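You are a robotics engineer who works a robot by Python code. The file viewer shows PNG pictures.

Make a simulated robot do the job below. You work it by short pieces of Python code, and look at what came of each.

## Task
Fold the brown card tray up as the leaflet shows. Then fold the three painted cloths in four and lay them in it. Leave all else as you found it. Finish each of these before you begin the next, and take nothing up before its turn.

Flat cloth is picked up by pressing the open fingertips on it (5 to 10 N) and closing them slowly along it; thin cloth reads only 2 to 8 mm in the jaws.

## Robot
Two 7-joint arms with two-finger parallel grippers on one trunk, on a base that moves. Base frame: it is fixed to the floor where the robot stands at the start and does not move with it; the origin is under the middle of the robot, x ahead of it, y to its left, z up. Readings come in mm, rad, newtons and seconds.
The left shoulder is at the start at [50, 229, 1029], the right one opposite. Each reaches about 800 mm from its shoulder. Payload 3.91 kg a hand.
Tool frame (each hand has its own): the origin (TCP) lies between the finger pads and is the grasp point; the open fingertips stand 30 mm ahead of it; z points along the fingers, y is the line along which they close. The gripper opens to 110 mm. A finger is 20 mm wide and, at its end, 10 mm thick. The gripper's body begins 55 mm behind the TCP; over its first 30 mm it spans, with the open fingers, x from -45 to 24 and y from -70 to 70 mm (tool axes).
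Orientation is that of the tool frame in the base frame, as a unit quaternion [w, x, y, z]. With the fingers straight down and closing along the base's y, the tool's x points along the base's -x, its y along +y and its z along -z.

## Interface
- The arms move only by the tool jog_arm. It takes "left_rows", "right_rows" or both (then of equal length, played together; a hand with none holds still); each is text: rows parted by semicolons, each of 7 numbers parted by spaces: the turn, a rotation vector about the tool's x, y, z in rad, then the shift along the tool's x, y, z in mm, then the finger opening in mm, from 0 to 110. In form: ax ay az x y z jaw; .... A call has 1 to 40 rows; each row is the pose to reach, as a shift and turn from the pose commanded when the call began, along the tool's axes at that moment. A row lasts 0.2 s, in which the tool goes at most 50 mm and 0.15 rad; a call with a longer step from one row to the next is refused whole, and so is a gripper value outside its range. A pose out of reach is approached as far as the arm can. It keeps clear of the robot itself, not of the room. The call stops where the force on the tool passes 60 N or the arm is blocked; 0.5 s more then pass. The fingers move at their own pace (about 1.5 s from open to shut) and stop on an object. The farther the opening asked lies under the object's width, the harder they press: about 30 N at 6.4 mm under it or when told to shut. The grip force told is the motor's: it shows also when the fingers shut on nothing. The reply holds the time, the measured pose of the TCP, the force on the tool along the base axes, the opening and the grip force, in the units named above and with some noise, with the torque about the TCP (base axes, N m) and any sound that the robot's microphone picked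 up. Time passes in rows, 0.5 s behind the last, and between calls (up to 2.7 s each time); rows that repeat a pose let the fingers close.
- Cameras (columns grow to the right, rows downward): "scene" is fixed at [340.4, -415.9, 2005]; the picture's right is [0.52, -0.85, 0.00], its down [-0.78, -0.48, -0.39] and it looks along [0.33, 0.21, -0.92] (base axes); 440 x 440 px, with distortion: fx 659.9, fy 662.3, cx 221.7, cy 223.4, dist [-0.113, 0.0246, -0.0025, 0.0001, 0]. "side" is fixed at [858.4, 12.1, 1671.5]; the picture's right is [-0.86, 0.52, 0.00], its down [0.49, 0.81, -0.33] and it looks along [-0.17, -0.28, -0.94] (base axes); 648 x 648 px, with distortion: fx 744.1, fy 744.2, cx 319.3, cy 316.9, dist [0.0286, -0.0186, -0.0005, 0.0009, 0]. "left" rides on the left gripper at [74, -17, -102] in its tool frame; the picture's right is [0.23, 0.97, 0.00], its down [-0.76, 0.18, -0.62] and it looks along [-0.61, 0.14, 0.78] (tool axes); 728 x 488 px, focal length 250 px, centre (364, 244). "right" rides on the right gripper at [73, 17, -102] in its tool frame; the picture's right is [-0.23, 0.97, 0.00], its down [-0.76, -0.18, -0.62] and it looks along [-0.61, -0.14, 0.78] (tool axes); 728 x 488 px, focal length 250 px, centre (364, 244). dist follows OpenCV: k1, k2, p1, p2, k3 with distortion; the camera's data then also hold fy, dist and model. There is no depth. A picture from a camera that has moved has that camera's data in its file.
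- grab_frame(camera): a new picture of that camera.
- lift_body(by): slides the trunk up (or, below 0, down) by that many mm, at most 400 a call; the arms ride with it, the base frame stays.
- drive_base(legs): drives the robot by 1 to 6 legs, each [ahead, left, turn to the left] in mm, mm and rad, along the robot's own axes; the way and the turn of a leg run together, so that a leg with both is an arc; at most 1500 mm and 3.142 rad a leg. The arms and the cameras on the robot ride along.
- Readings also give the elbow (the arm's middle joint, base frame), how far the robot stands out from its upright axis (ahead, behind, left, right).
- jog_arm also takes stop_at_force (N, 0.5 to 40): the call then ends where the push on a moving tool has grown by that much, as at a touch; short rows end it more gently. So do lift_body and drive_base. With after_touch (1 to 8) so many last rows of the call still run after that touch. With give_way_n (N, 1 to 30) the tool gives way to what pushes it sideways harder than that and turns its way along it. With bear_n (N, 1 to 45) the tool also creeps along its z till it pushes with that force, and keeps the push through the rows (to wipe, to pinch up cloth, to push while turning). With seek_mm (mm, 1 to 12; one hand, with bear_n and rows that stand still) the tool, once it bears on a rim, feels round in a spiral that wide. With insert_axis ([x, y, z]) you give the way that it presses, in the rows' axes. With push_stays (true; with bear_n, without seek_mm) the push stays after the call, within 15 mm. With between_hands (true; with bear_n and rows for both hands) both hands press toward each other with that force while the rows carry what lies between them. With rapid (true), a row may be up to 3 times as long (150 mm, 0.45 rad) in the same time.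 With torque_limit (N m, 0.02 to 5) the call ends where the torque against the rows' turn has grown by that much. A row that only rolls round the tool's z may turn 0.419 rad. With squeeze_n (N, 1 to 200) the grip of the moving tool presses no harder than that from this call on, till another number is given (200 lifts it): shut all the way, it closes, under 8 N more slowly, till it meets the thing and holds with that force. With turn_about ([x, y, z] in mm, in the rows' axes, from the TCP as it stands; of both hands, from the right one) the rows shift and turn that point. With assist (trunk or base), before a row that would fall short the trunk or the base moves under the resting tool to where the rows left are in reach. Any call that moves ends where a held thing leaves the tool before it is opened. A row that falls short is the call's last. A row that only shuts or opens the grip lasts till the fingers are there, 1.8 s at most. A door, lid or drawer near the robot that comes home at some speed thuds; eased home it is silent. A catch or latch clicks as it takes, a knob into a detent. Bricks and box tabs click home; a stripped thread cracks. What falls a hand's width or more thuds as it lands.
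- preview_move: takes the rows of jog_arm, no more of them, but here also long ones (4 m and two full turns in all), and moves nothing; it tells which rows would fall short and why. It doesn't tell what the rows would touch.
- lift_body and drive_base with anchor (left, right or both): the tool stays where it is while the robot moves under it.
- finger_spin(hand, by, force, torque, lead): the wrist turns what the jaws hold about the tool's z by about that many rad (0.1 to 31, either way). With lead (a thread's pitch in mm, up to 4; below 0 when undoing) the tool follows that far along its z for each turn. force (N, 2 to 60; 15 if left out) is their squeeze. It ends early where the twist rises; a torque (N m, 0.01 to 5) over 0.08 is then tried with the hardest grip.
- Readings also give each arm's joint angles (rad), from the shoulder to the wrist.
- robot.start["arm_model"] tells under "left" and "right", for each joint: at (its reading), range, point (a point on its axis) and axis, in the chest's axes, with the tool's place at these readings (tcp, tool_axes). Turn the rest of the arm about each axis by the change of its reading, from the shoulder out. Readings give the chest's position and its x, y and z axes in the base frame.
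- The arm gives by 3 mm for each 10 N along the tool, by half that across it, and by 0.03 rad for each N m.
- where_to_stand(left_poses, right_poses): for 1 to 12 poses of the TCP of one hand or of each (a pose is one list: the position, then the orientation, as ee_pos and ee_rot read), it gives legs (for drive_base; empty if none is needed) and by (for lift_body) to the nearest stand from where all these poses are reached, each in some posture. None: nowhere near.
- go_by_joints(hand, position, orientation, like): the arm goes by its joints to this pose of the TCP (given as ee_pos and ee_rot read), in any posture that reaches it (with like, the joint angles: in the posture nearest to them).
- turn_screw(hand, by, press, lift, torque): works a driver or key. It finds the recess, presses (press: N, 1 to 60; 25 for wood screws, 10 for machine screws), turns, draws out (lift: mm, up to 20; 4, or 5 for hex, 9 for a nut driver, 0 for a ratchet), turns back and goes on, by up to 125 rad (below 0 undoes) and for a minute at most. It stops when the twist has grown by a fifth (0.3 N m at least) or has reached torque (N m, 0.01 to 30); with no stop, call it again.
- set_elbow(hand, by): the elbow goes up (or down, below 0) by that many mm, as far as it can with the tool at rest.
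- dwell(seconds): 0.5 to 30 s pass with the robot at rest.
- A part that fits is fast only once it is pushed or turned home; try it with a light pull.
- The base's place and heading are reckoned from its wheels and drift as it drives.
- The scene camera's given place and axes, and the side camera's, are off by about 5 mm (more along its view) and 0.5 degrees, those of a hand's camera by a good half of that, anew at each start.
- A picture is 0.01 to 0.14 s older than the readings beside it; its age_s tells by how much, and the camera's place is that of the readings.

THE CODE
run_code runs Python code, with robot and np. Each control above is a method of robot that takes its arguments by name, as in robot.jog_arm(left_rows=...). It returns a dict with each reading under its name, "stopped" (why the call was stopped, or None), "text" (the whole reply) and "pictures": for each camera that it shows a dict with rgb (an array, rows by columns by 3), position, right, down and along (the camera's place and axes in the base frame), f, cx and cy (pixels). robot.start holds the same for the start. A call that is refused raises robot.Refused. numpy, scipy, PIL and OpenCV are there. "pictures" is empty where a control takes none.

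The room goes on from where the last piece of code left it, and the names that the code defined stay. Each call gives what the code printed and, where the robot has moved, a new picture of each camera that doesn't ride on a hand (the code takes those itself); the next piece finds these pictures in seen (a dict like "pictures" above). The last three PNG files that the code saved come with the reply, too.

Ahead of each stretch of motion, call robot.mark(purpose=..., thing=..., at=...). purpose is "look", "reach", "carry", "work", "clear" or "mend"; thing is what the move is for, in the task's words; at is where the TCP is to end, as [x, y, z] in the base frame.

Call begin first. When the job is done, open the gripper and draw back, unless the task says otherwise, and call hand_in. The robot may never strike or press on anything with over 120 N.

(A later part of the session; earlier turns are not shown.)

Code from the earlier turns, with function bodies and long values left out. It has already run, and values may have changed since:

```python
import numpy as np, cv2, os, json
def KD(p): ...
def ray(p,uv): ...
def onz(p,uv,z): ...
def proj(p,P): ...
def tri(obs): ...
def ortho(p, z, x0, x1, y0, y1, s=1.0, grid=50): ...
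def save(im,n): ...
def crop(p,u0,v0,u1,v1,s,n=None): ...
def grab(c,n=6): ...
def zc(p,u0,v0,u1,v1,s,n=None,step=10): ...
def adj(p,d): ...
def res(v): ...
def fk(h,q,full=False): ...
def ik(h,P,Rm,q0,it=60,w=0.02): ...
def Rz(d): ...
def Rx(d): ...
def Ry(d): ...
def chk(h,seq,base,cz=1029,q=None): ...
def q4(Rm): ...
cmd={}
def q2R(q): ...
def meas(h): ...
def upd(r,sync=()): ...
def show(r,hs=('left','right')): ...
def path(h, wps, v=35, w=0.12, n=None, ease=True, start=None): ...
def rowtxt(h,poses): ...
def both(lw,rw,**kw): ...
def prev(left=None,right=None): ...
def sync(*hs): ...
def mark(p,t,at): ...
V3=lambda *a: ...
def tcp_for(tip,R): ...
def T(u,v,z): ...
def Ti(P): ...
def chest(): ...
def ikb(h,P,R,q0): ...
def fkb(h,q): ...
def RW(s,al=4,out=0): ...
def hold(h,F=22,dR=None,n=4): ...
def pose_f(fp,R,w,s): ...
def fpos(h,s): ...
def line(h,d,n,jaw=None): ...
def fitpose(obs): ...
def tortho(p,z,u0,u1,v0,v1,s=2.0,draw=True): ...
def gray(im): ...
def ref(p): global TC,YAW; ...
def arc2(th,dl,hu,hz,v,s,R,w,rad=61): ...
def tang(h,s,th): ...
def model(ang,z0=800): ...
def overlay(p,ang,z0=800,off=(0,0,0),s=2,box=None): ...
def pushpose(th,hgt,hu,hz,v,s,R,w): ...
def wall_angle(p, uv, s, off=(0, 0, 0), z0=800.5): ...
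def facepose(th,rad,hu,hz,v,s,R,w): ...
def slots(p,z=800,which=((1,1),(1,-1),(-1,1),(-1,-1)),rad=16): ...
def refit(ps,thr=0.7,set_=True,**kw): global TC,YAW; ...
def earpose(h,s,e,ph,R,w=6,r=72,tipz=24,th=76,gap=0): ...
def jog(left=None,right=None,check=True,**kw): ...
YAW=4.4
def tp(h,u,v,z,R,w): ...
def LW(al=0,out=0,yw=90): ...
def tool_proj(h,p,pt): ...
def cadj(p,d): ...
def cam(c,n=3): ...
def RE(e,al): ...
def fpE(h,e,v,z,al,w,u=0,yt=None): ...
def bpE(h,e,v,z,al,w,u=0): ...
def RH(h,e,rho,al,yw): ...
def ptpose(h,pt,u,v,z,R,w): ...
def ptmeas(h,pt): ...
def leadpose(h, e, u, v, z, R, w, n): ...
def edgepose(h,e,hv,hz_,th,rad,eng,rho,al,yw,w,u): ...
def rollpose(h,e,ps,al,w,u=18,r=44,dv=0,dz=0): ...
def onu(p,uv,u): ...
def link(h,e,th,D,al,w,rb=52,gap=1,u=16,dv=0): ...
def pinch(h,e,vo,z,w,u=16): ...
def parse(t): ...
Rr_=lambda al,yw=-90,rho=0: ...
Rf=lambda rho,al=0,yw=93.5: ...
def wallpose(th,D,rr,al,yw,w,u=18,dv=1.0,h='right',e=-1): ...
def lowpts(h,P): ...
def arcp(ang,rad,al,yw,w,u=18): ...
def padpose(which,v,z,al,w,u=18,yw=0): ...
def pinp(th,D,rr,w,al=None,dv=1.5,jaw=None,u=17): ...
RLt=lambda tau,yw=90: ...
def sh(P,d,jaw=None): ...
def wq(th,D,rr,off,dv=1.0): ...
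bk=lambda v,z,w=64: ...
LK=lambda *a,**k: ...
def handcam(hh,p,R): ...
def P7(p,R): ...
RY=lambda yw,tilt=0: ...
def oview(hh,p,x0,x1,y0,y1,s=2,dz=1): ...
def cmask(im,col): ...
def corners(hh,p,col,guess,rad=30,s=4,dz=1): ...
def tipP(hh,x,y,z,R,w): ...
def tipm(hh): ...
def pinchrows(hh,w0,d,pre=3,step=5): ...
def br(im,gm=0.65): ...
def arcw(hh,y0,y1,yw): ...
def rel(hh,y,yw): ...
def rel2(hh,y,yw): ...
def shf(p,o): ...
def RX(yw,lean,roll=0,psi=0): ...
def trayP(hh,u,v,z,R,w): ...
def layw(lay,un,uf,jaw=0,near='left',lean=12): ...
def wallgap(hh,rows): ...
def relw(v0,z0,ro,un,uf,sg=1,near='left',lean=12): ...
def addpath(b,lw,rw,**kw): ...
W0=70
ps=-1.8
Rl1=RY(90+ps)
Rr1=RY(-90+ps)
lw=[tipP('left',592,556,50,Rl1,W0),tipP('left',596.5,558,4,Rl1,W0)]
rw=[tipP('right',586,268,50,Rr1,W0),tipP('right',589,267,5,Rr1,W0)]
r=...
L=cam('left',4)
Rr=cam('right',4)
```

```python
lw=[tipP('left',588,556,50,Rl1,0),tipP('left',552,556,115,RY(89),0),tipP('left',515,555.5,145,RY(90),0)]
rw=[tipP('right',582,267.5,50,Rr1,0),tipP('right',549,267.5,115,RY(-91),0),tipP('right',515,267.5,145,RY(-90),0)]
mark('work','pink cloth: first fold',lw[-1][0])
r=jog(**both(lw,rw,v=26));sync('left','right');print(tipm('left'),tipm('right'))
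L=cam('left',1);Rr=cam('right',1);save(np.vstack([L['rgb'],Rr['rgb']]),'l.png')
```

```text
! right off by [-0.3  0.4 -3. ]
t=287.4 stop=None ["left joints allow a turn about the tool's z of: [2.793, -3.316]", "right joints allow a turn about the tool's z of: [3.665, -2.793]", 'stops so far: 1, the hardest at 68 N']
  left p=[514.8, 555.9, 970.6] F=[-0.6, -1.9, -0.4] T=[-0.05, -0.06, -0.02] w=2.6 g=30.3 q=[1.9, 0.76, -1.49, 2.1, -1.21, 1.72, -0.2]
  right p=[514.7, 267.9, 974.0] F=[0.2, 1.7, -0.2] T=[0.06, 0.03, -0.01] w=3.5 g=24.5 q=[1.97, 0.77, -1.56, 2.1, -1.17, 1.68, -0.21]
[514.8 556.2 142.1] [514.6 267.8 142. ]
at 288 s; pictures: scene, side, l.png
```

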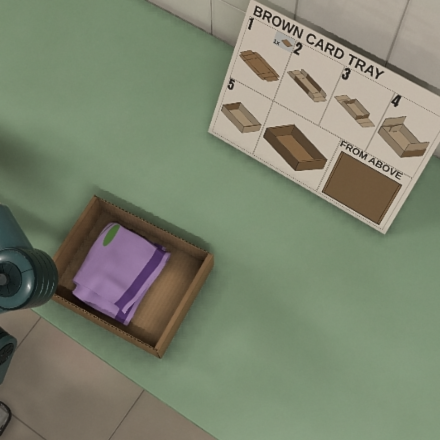

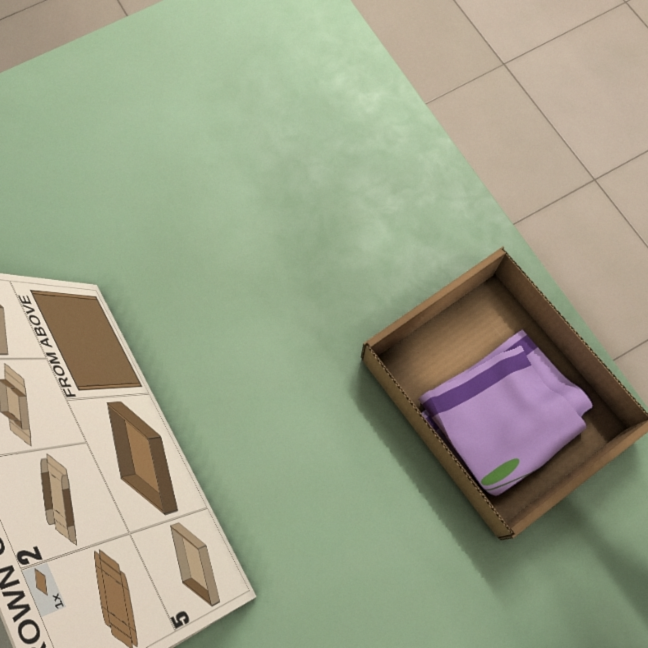

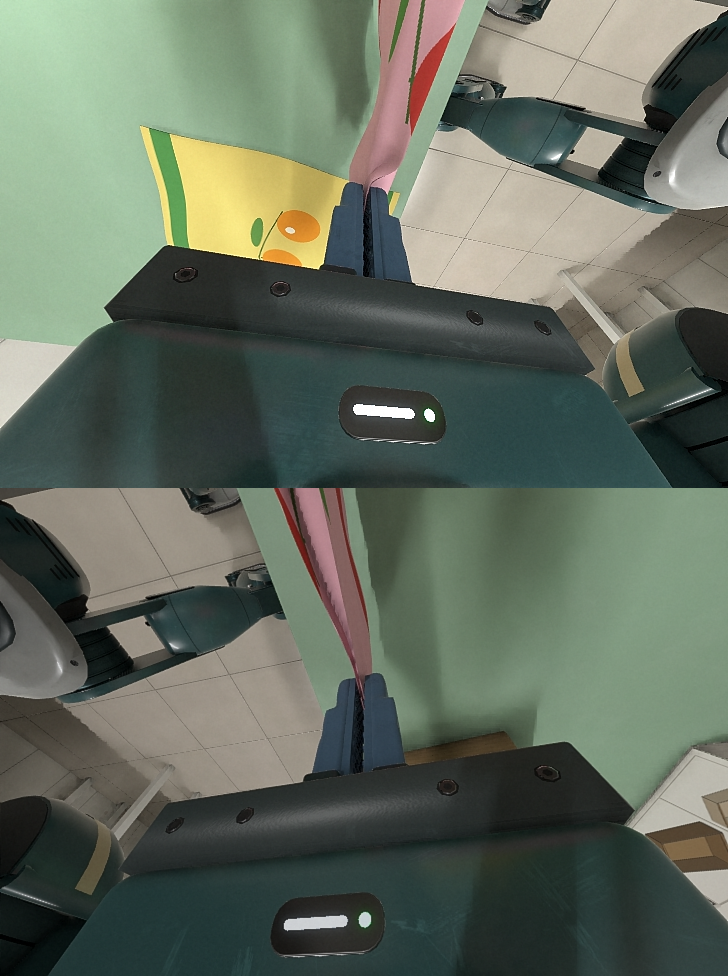

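```python
def lay1(x0,yl,yr,sg=1):
    lay=[(8,121,0),(45,96,-5),(95,61,-13),(133,28,-20),(150,11,-24)]
    lw=[tipP('left',x0+sg*x,yl,z,RY(90,sg*t),0) for x,z,t in lay];rw=[tipP('right',x0+sg*x,yr,z+1,RY(-90,sg*t),0) for x,z,t in lay]
    b=both(lw,rw,v=20);e=x0+sg*150
    for hh,y,yw,dz in(('left',yl,90,0),('right',yr,-90,1)):
        b[hh]+=[tipP(hh,e+sg*x,y,z+dz,RY(yw,sg*t),j) for x,z,t,j in[(1,14,-24,16),(8,24,-24,26),(18,48,-22,34),(14,74,-15,44),(0,88,-8,52)]]
    return b
b=lay1(515,555.5,268)
mark('work','pink cloth: lay it down folded in two',b['left'][-6][0])
r=jog(**b);print(tipm('left'),tipm('right'))
L=cam('left',4);Rr=cam('right',4);save(np.vstack([L['rgb'],Rr['rgb']]),'l.png')
save(np.hstack([oview('left',L,500,740,420,610,3,dz=4),oview('right',Rr,500,740,220,410,3,dz=4)]),'r.png')
```

```text
t=292.5 stop=None ["left joints allow a turn about the tool's z of: [2.269, -4.014]", "right joints allow a turn about the tool's z of: [4.014, -2.269]", 'stops so far: 1, the hardest at 68 N']
  left p=[669.9, 556.8, 915.2] F=[0.0, -0.4, -0.3] T=[0.06, 0.02, -0.02] w=52.3 g=0.0 q=[1.75, 0.5, -1.62, 1.39, -1.32, 1.72, -0.67]
  right p=[669.0, 267.7, 920.6] F=[0.2, -0.1, -0.2] T=[-0.01, 0.03, 0.0] w=52.4 g=0.1 q=[1.8, 0.51, -1.69, 1.4, -1.27, 1.7, -0.67]
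[665.8 556.9  87. ] [665.1 267.5  88.9]
at 292 s; pictures: scene, side, l.png, r.png
```

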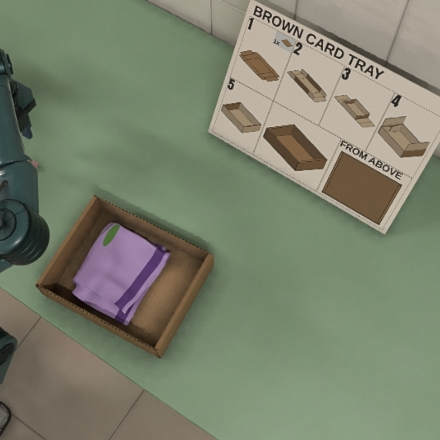

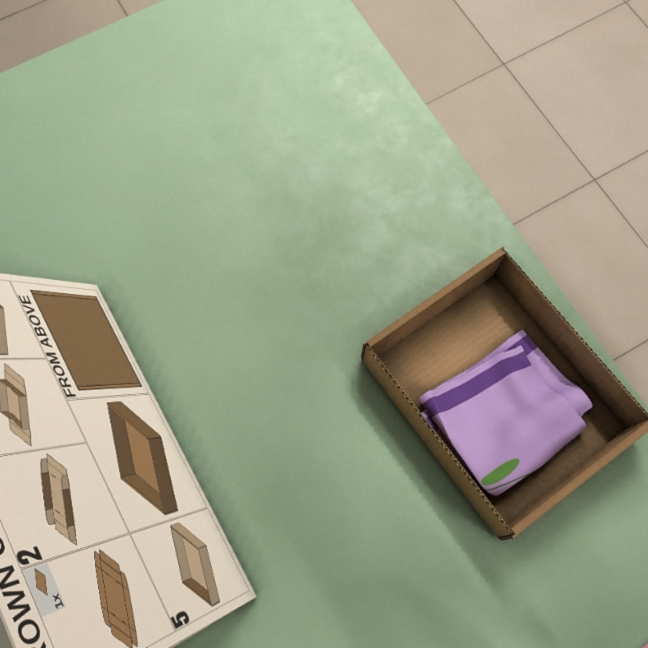

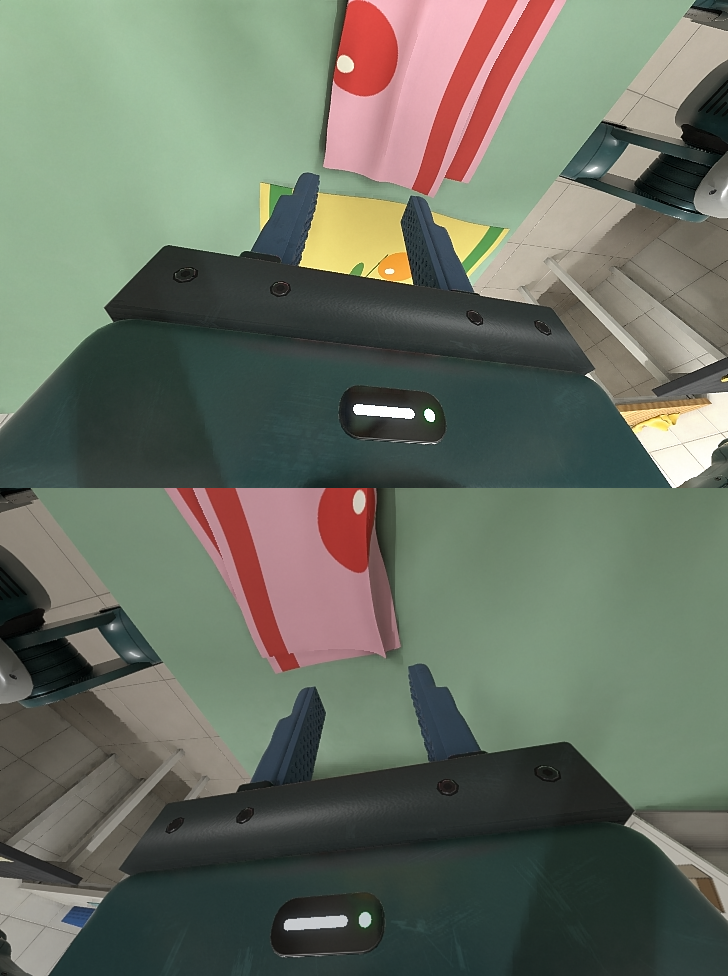

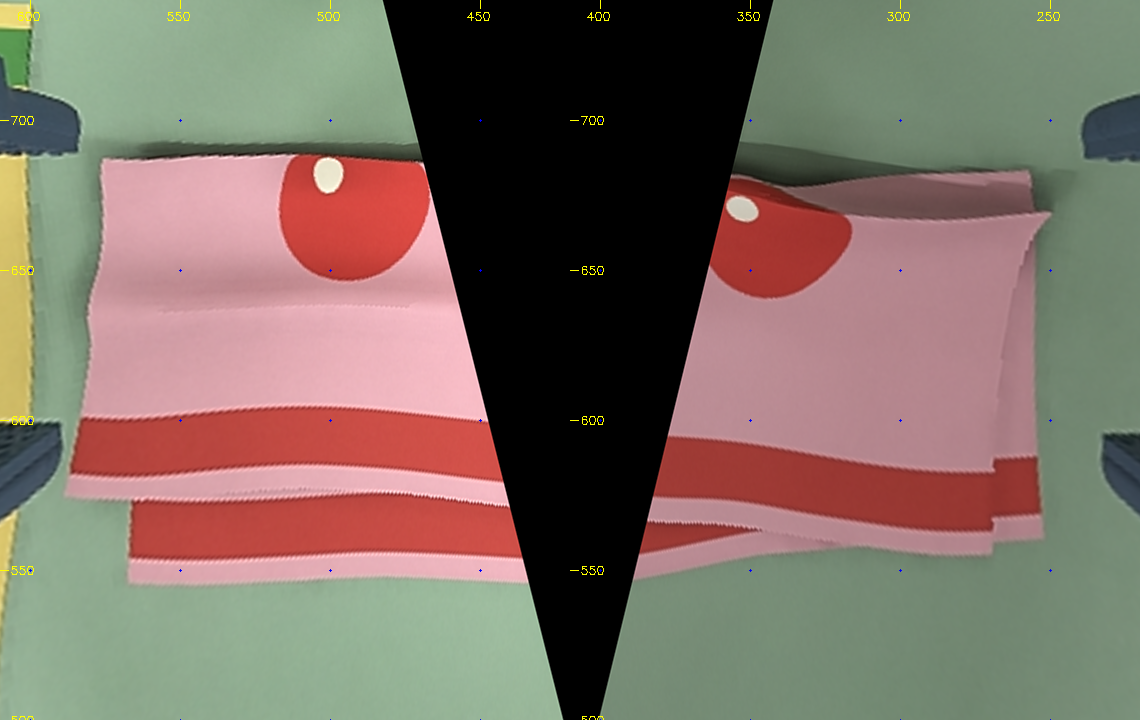

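```python
lw=[tipP('left',630,575,62,RY(135,-4),24),tipP('left',592,587,24,RY(178,0),0),tipP('left',591,587,3.5,RY(180,0),0)]
rw=[tipP('right',600,335,70,RY(-45,-6),40),tipP('right',545,398,26,RY(-2,-6),30),tipP('right',543.5,400,5.5,RY(0,-6),30)]
mark('mend','pink cloth: square the top layer',lw[-1][0])
r=jog(**both(lw,rw,v=24,w=0.14));print(tipm('left'),tipm('right'))
L=cam('left',2);Rr=cam('right',2);save(np.vstack([L['rgb'],Rr['rgb']]),'l.png')
save(np.hstack([oview('left',L,520,720,440,630,3,dz=2),oview('right',Rr,470,670,300,490,3,dz=2)]),'r.png')
```

```text
t=295.7 stop=None ["left joints allow a turn about the tool's z of: [4.014, -1.92]", "right joints allow a turn about the tool's z of: [5.236, -1.222]", 'stops so far: 1, the hardest at 68 N']
  left p=[590.9, 587.1, 830.6] F=[-0.4, 0.0, -0.1] T=[0.0, -0.04, -0.01] w=0.0 g=23.1 q=[1.71, 0.78, -1.78, 1.92, -1.51, 1.44, 1.13]
  right p=[547.3, 399.4, 836.2] F=[0.3, -0.1, 0.2] T=[0.0, 0.03, -0.01] w=30.4 g=0.1 q=[1.61, 0.32, -1.64, 1.79, -1.44, 1.52, -1.68]
[590.8 587.    2.1] [544.3 399.3   4.4]
at 296 s; pictures: scene, side, l.png, r.png
```

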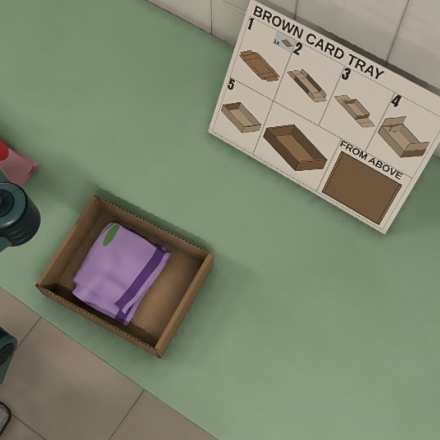

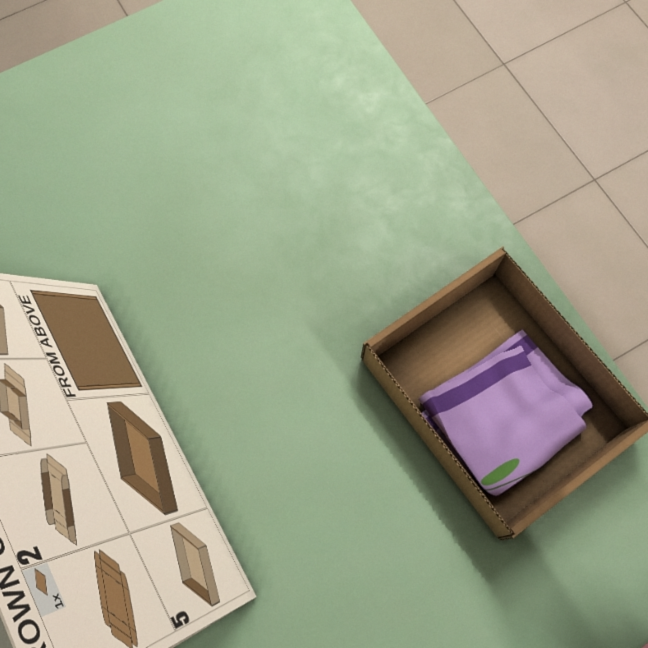

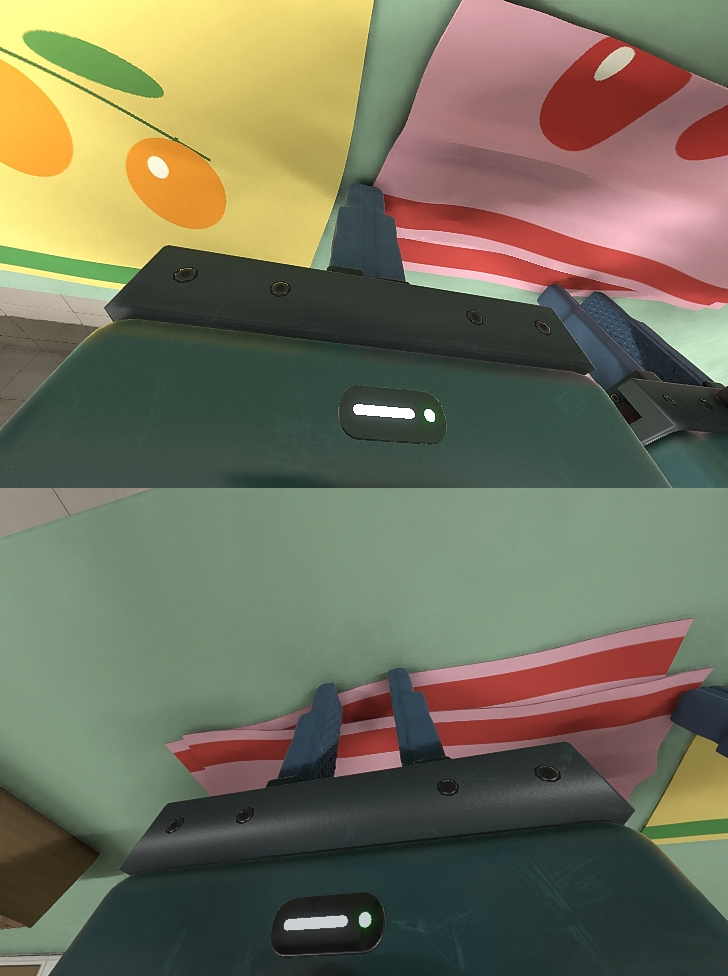

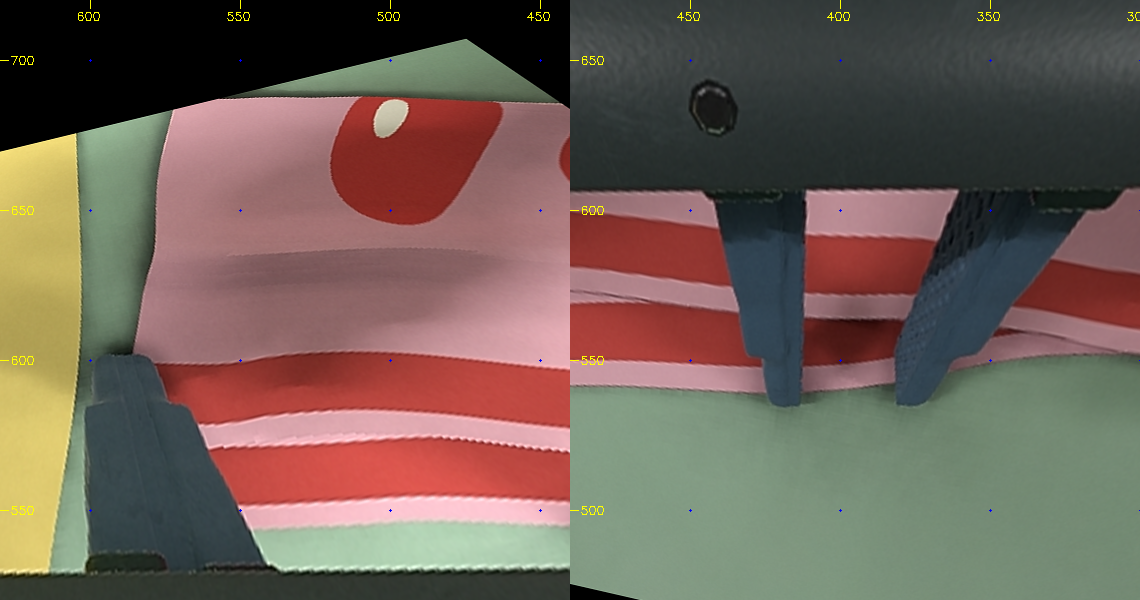

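```python
pL,RL_,_=cmd['left']
rowsL=[(pL,RL_,0)]*2+[(pL+V3(-26,-8,0)*k,RL_,0) for k in(.15,.4,.65,.88,1)]
mark('mend','pink cloth: square the top layer',rowsL[-1][0])
r=jog(left=rowsL,right=[tuple(cmd['right'])]*len(rowsL),bear_n=4);print(tipm('left'),tipm('right'))
L=cam('left',2);Rr=cam('right',2);save(np.vstack([L['rgb'],Rr['rgb']]),'l.png')
save(np.hstack([oview('left',L,500,700,440,630,3,dz=2),oview('right',Rr,500,700,230,630,1.5,dz=2).repeat(2,0)]),'r.png')
```

```text
t=297.5 stop=None ["left joints allow a turn about the tool's z of: [4.189, -1.745]", "right joints allow a turn about the tool's z of: [4.712, -1.222]", 'stops so far: 1, the hardest at 68 N']
  left p=[565.4, 578.9, 829.7] F=[0.5, 0.5, 4.1] T=[-0.03, -0.06, 0.01] w=0.0 g=23.6 q=[1.71, 0.8, -1.78, 2.03, -1.53, 1.43, 1.22]
  right p=[546.6, 399.2, 834.6] F=[0.3, -0.2, 3.1] T=[0.03, 0.02, -0.01] w=30.4 g=0.0 q=[1.61, 0.33, -1.64, 1.8, -1.45, 1.52, -1.68]
[565.5 578.8   1.2] [543.7 399.1   2.7]
at 298 s; pictures: scene, side, l.png, r.png
```

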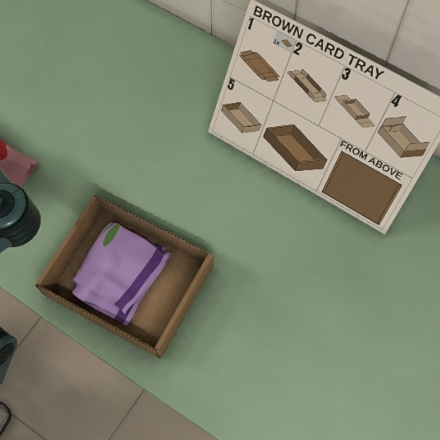

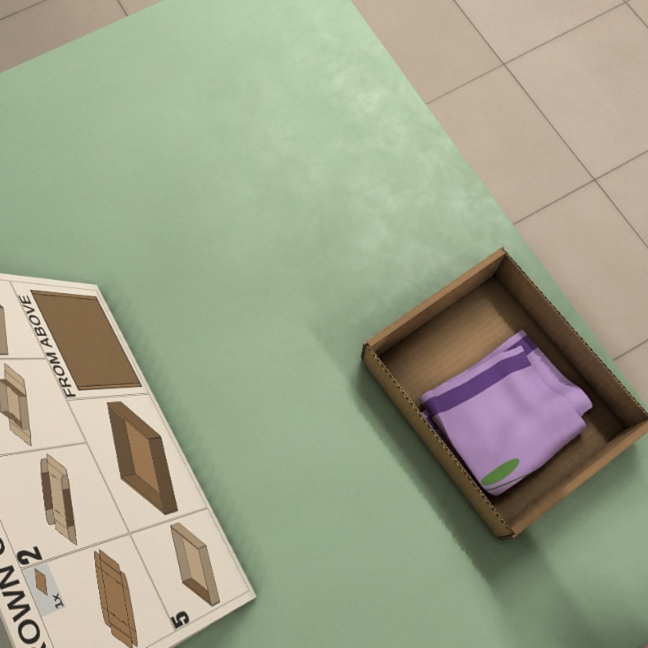

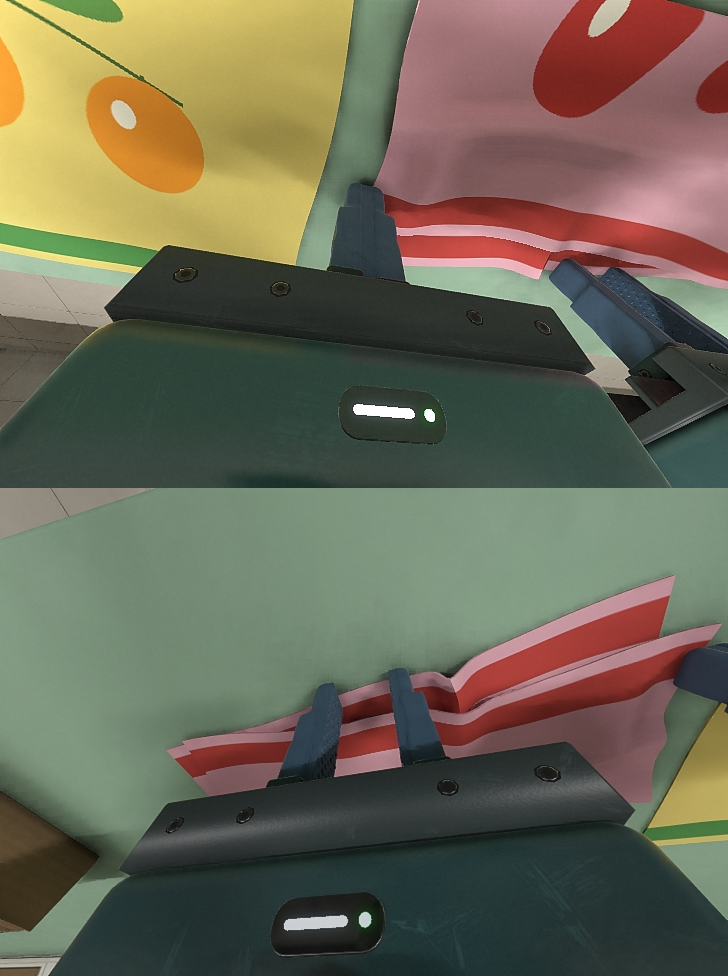

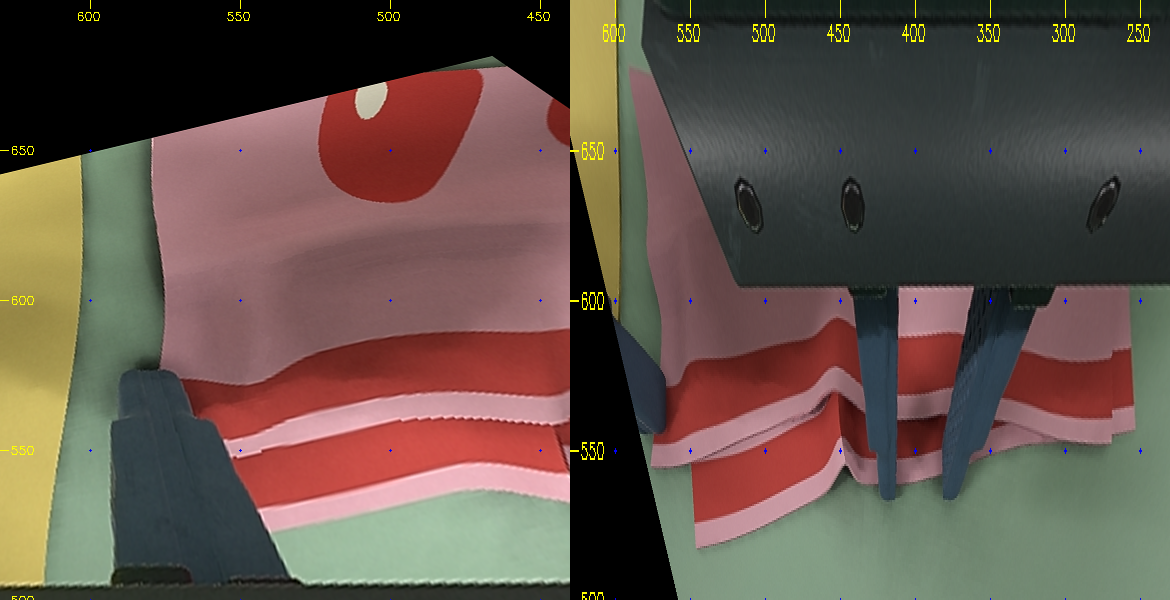

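```python
rowsL=[(cmd['left'][0]+V3(26,8,0)*k,RL_,0) for k in(.2,.5,.8,1)]
mark('mend','pink cloth: smooth the wrinkle out',rowsL[-1][0])
r=jog(left=rowsL,right=[tuple(cmd['right'])]*len(rowsL),bear_n=4,quiet=True)
W0=64;LE=15
RN2=RX(0,LE,0,0);RF2=RX(180,-LE,0,0)
lw=[tipP('left',596,583,28,RY(180,-2),14),tipP('left',655,520,52,RX(180,-11),48),tipP('left',664,424,44,RF2,W0)]
rw=[tipP('right',545,400,24,RY(0,-3),36),tipP('right',565,410,42,RX(0,10),54),tipP('right',583,419,42,RN2,W0)]
mark('reach','pink cloth: ends of its middle line',lw[-1][0])
r=jog(**both(lw,rw,v=24,w=0.14));sync('left','right');print(tipm('left'),tipm('right'))
L=cam('left',3);Rr=cam('right',3);save(np.vstack([L['rgb'],Rr['rgb']]),'l.png')
save(np.vstack([oview('left',L,580,720,220,620,2.5,dz=10),oview('right',Rr,510,650,220,620,2.5,dz=3)]),'r.png')
```

```text
t=301.4 stop=None ["left joints allow a turn about the tool's z of: [3.84, -2.094]", "right joints allow a turn about the tool's z of: [4.712, -1.396]", 'stops so far: 1, the hardest at 68 N']
  left p=[671.2, 424.2, 869.1] F=[-0.7, -0.1, -0.3] T=[0.01, -0.07, -0.01] w=64.4 g=0.0 q=[1.67, 0.09, -1.67, 1.02, -1.23, 1.7, 0.93]
  right p=[575.8, 419.3, 871.2] F=[-0.2, -0.2, 0.2] T=[0.03, -0.03, 0.0] w=62.9 g=0.0 q=[1.73, 0.27, -1.66, 1.88, -1.7, 1.5, -1.51]
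[663.5 424.3  41.6] [583.5 419.2  40.2]
at 301 s; pictures: scene, side, l.png, r.png
```

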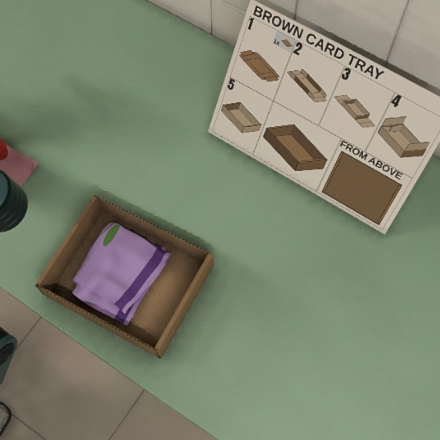

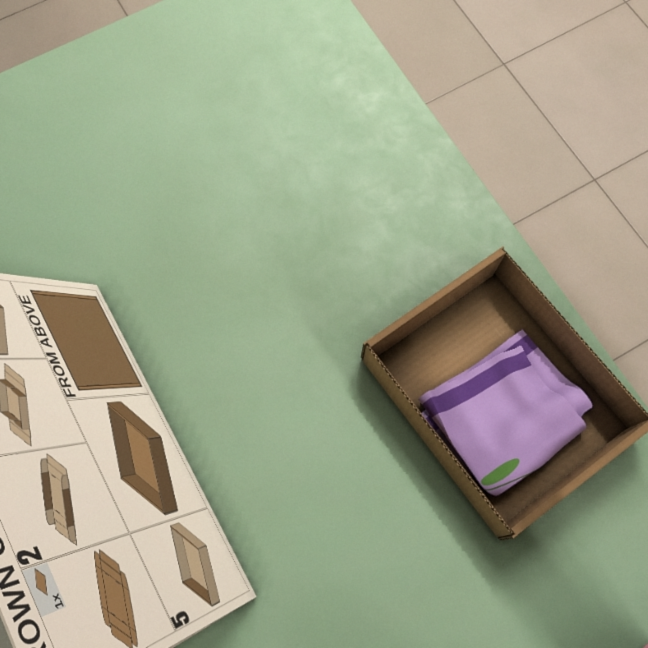

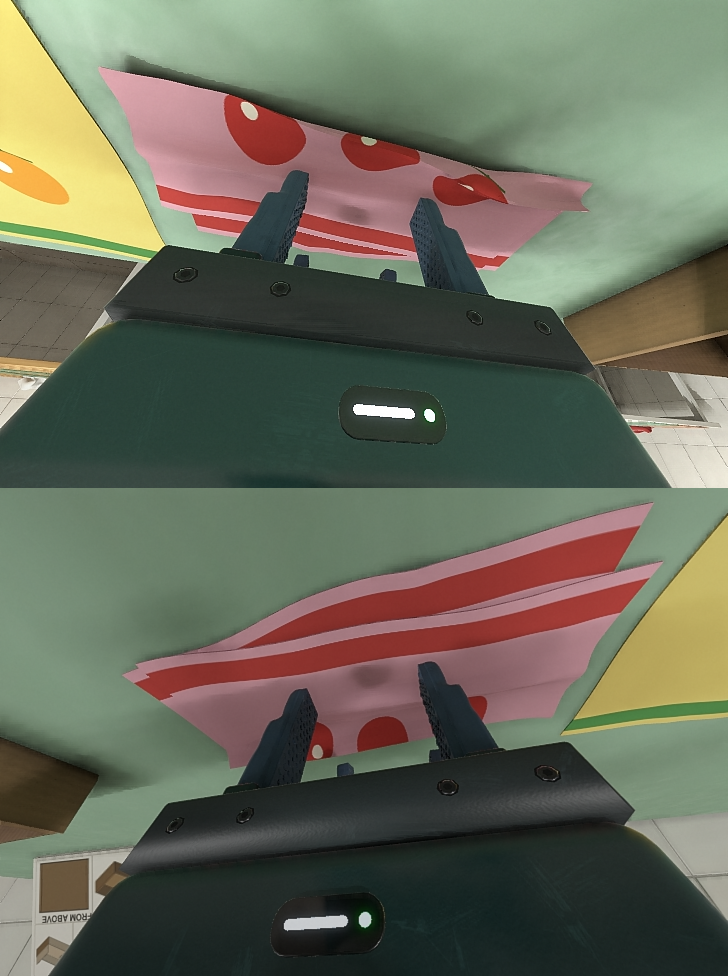

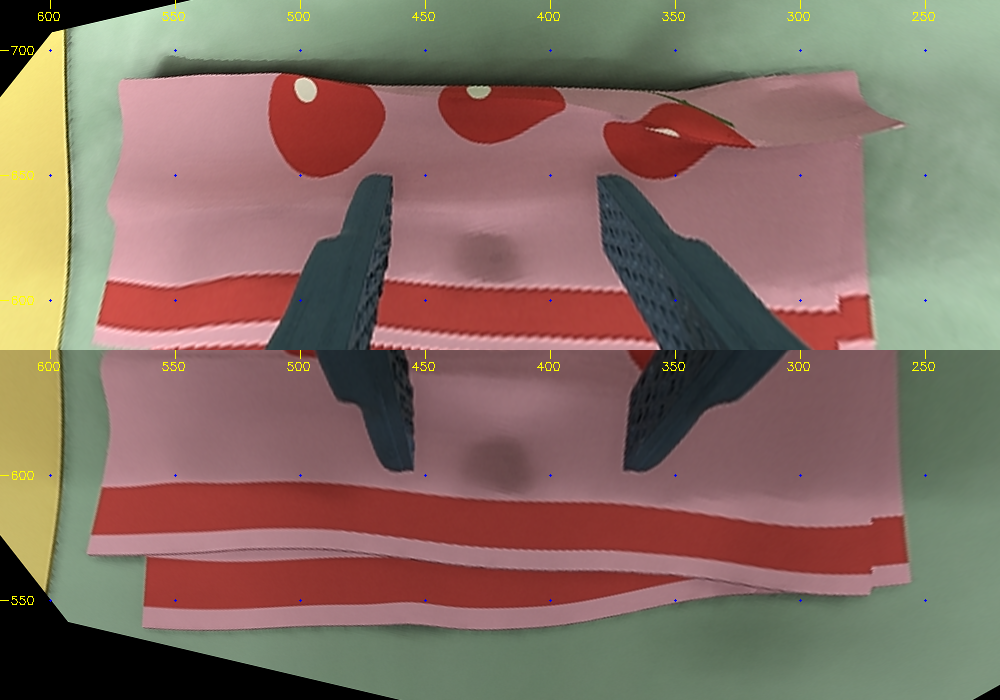

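```python
lw=[tipP('left',665,422,9,RF2,W0)];rw=[tipP('right',580,420,8.5,RN2,W0)]
mark('reach','pink cloth: ends of its middle line',lw[-1][0])
r=jog(**both(lw,rw,v=18))
mark('work','pink cloth: pinch its middle line',cmd['left'][0])
r=jog(left=pinchrows('left',W0,(0,0,0),pre=4,step=6.5),right=pinchrows('right',W0,(0,0,0),pre=4,step=6.5),bear_n=8,squeeze_n=25)
print(tipm('left'),tipm('right'))
L=cam('left',2);Rr=cam('right',2);save(np.vstack([L['rgb'],Rr['rgb']]),'l.png')
save(np.vstack([oview('left',L,600,720,220,620,2.5,dz=10),oview('right',Rr,510,630,220,620,2.5,dz=3)]),'r.png')
```

```text
t=302.6 stop=None ["left joints allow a turn about the tool's z of: [3.84, -2.094]", "right joints allow a turn about the tool's z of: [4.712, -1.396]", 'stops so far: 1, the hardest at 68 N']
  left p=[673.4, 421.7, 836.8] F=[-0.6, -0.3, 0.1] T=[0.04, -0.07, -0.01] w=64.4 g=0.0 q=[1.61, 0.08, -1.7, 1.0, -1.26, 1.66, 0.91]
  right p=[571.3, 420.1, 839.7] F=[0.0, -0.2, 0.4] T=[0.04, 0.01, -0.01] w=62.9 g=0.0 q=[1.68, 0.26, -1.7, 1.9, -1.76, 1.46, -1.48]
t=308.0 stop=None ["left joints allow a turn about the tool's z of: [3.84, -2.094]", "right joints allow a turn about the tool's z of: [4.712, -1.396]", 'stops so far: 1, the hardest at 68 N']
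  left p=[669.7, 422.1, 831.5] F=[-1.3, 0.8, 9.8] T=[0.05, -0.06, -0.03] w=3.4 g=30.4 q=[1.6, 0.09, -1.7, 1.03, -1.27, 1.64, 0.92]
  right p=[574.3, 420.7, 835.4] F=[1.4, 0.4, 9.4] T=[0.02, -0.01, -0.01] w=11.0 g=23.7 q=[1.67, 0.26, -1.71, 1.88, -1.78, 1.45, -1.49]
[662. 422.   4.] [582.2 420.7   4.4]
at 308 s; pictures: scene, side, l.png, r.png
```

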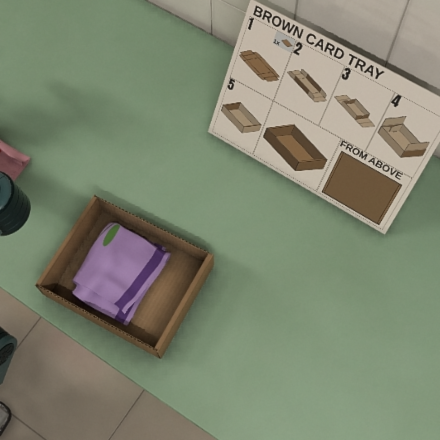

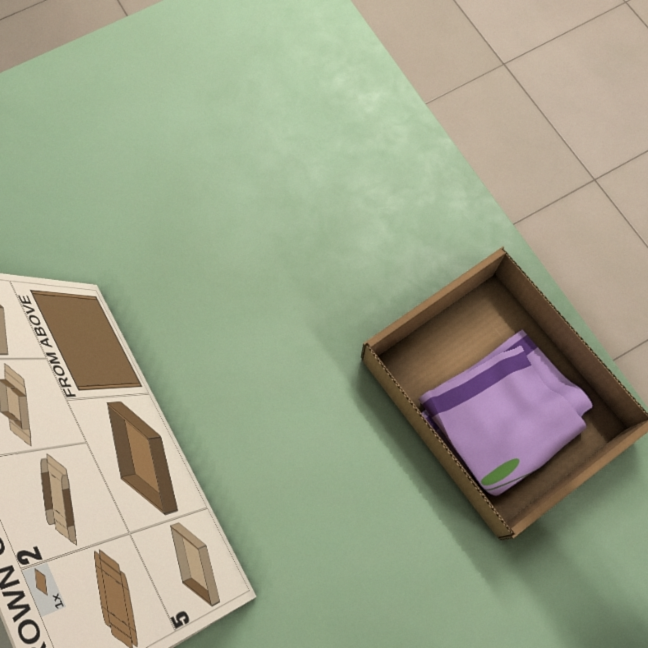

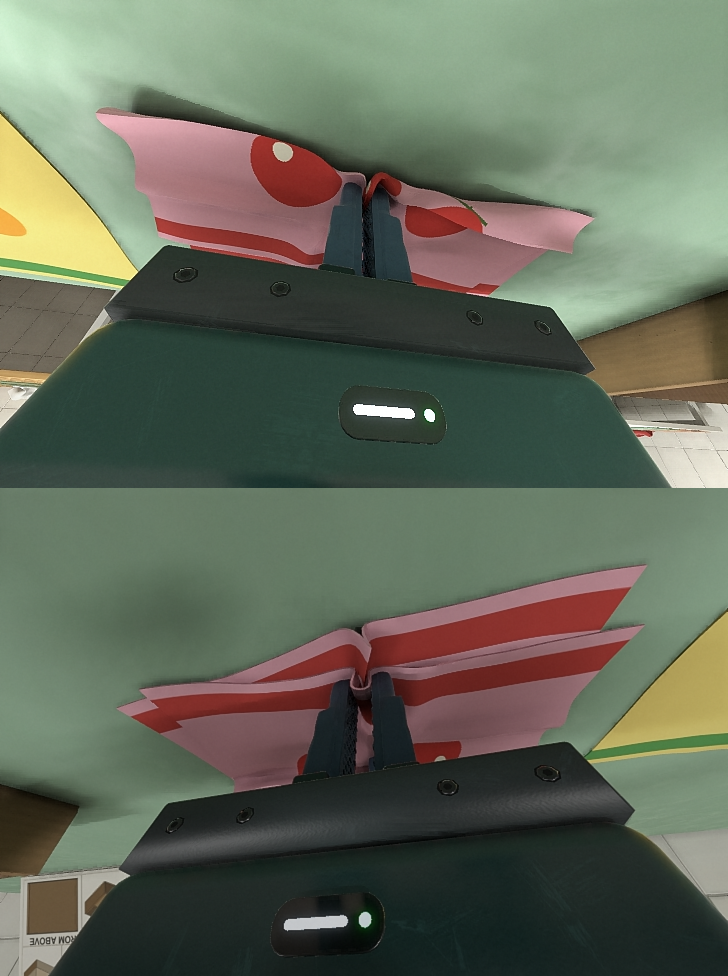

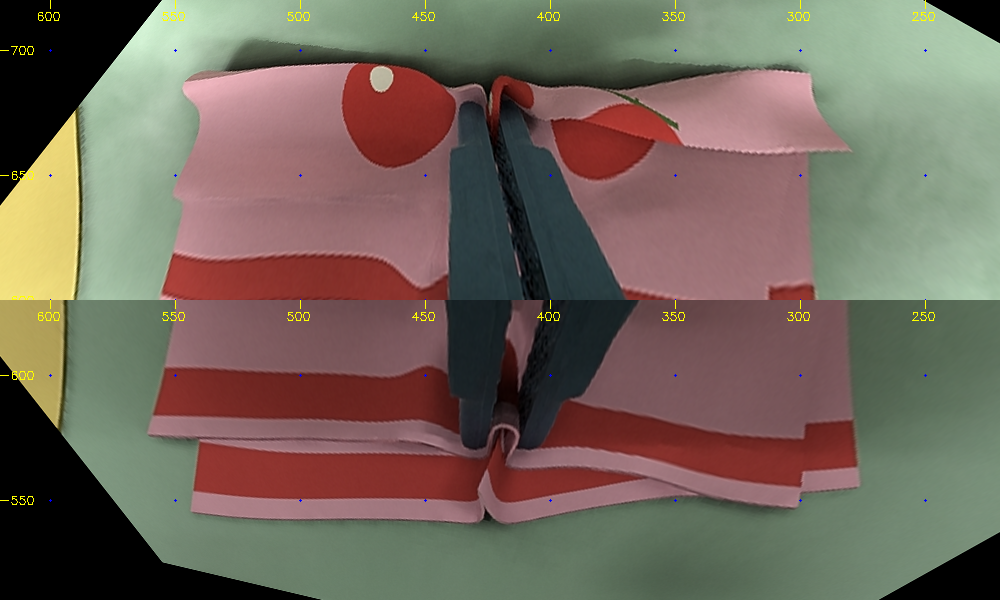

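```python
lw=[tipP('left',661,422,45,RF2,0),tipP('left',648,432,160,RX(180,-LE,0,2),0),tipP('left',616,486,245,RX(180,-LE,0,YAW),0)]
rw=[tipP('right',581.5,420.7,45,RN2,0),tipP('right',568.5,428,160,RX(0,LE,0,2),0),tipP('right',536.5,479,245,RX(0,LE,0,YAW),0)]
mark('carry','pink cloth: lift it, folded in four',lw[-1][0])
r=jog(**both(lw,rw,v=28));sync('left','right');print(tipm('left'),tipm('right'))
L=cam('left',1);Rr=cam('right',1);im0=np.vstack([L['rgb'],Rr['rgb']]);save(im0,'l.png')
```

```text
! left off by [-0.  -0.7 -4.1]
  ! right off by [ 1.3 -1.4 -3.8]
t=310.8 stop=None ["left joints allow a turn about the tool's z of: [4.014, -2.269]", "right joints allow a turn about the tool's z of: [5.061, -1.396]", 'stops so far: 1, the hardest at 68 N']
  left p=[623.7, 485.9, 1068.4] F=[-0.6, -0.3, -0.3] T=[0.03, -0.06, -0.04] w=3.4 g=29.8 q=[2.12, 0.27, -1.75, 1.17, -0.85, 1.9, 1.02]
  right p=[530.1, 477.0, 1072.2] F=[0.1, -0.3, 0.4] T=[0.04, 0.02, -0.01] w=10.9 g=23.8 q=[2.12, 0.08, -1.41, 1.6, -1.27, 1.72, -1.64]
[616.  485.4 240.9] [537.5 477.6 241.1]
at 312 s; pictures: scene, side, l.png
```

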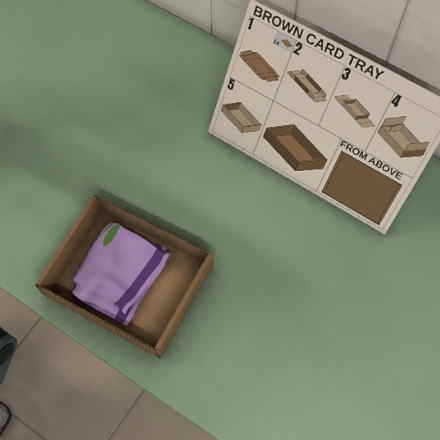

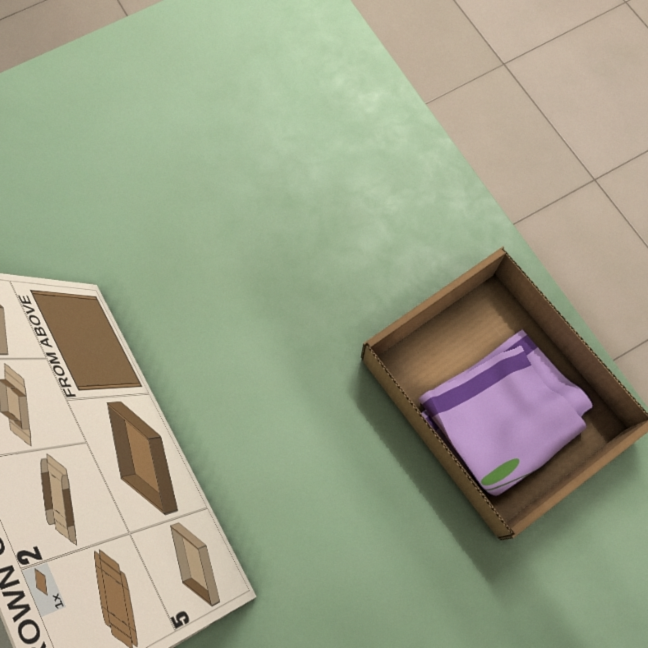

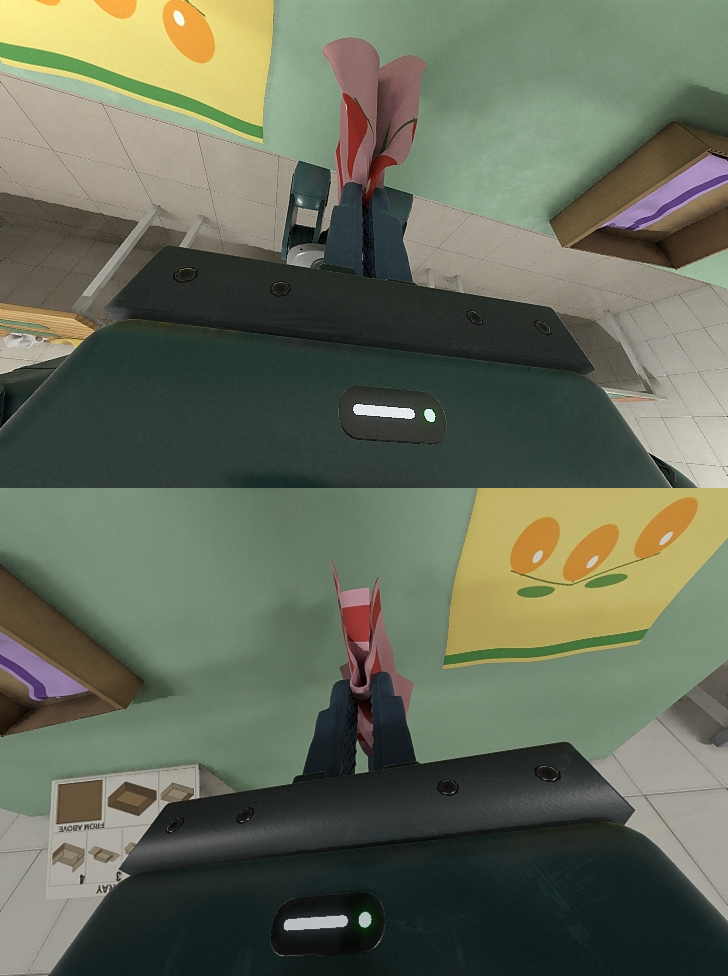

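```python
pl=robot.grab_frame(camera='left')['pictures']['left']; pr=robot.grab_frame(camera='right')['pictures']['right']
from PIL import Image
Image.fromarray(pl['rgb']).resize((1456,976)).save('l.png'); Image.fromarray(pr['rgb']).resize((1456,976)).save('r.png')
```

```text
at 312 s; pictures: l.png, r.png
```

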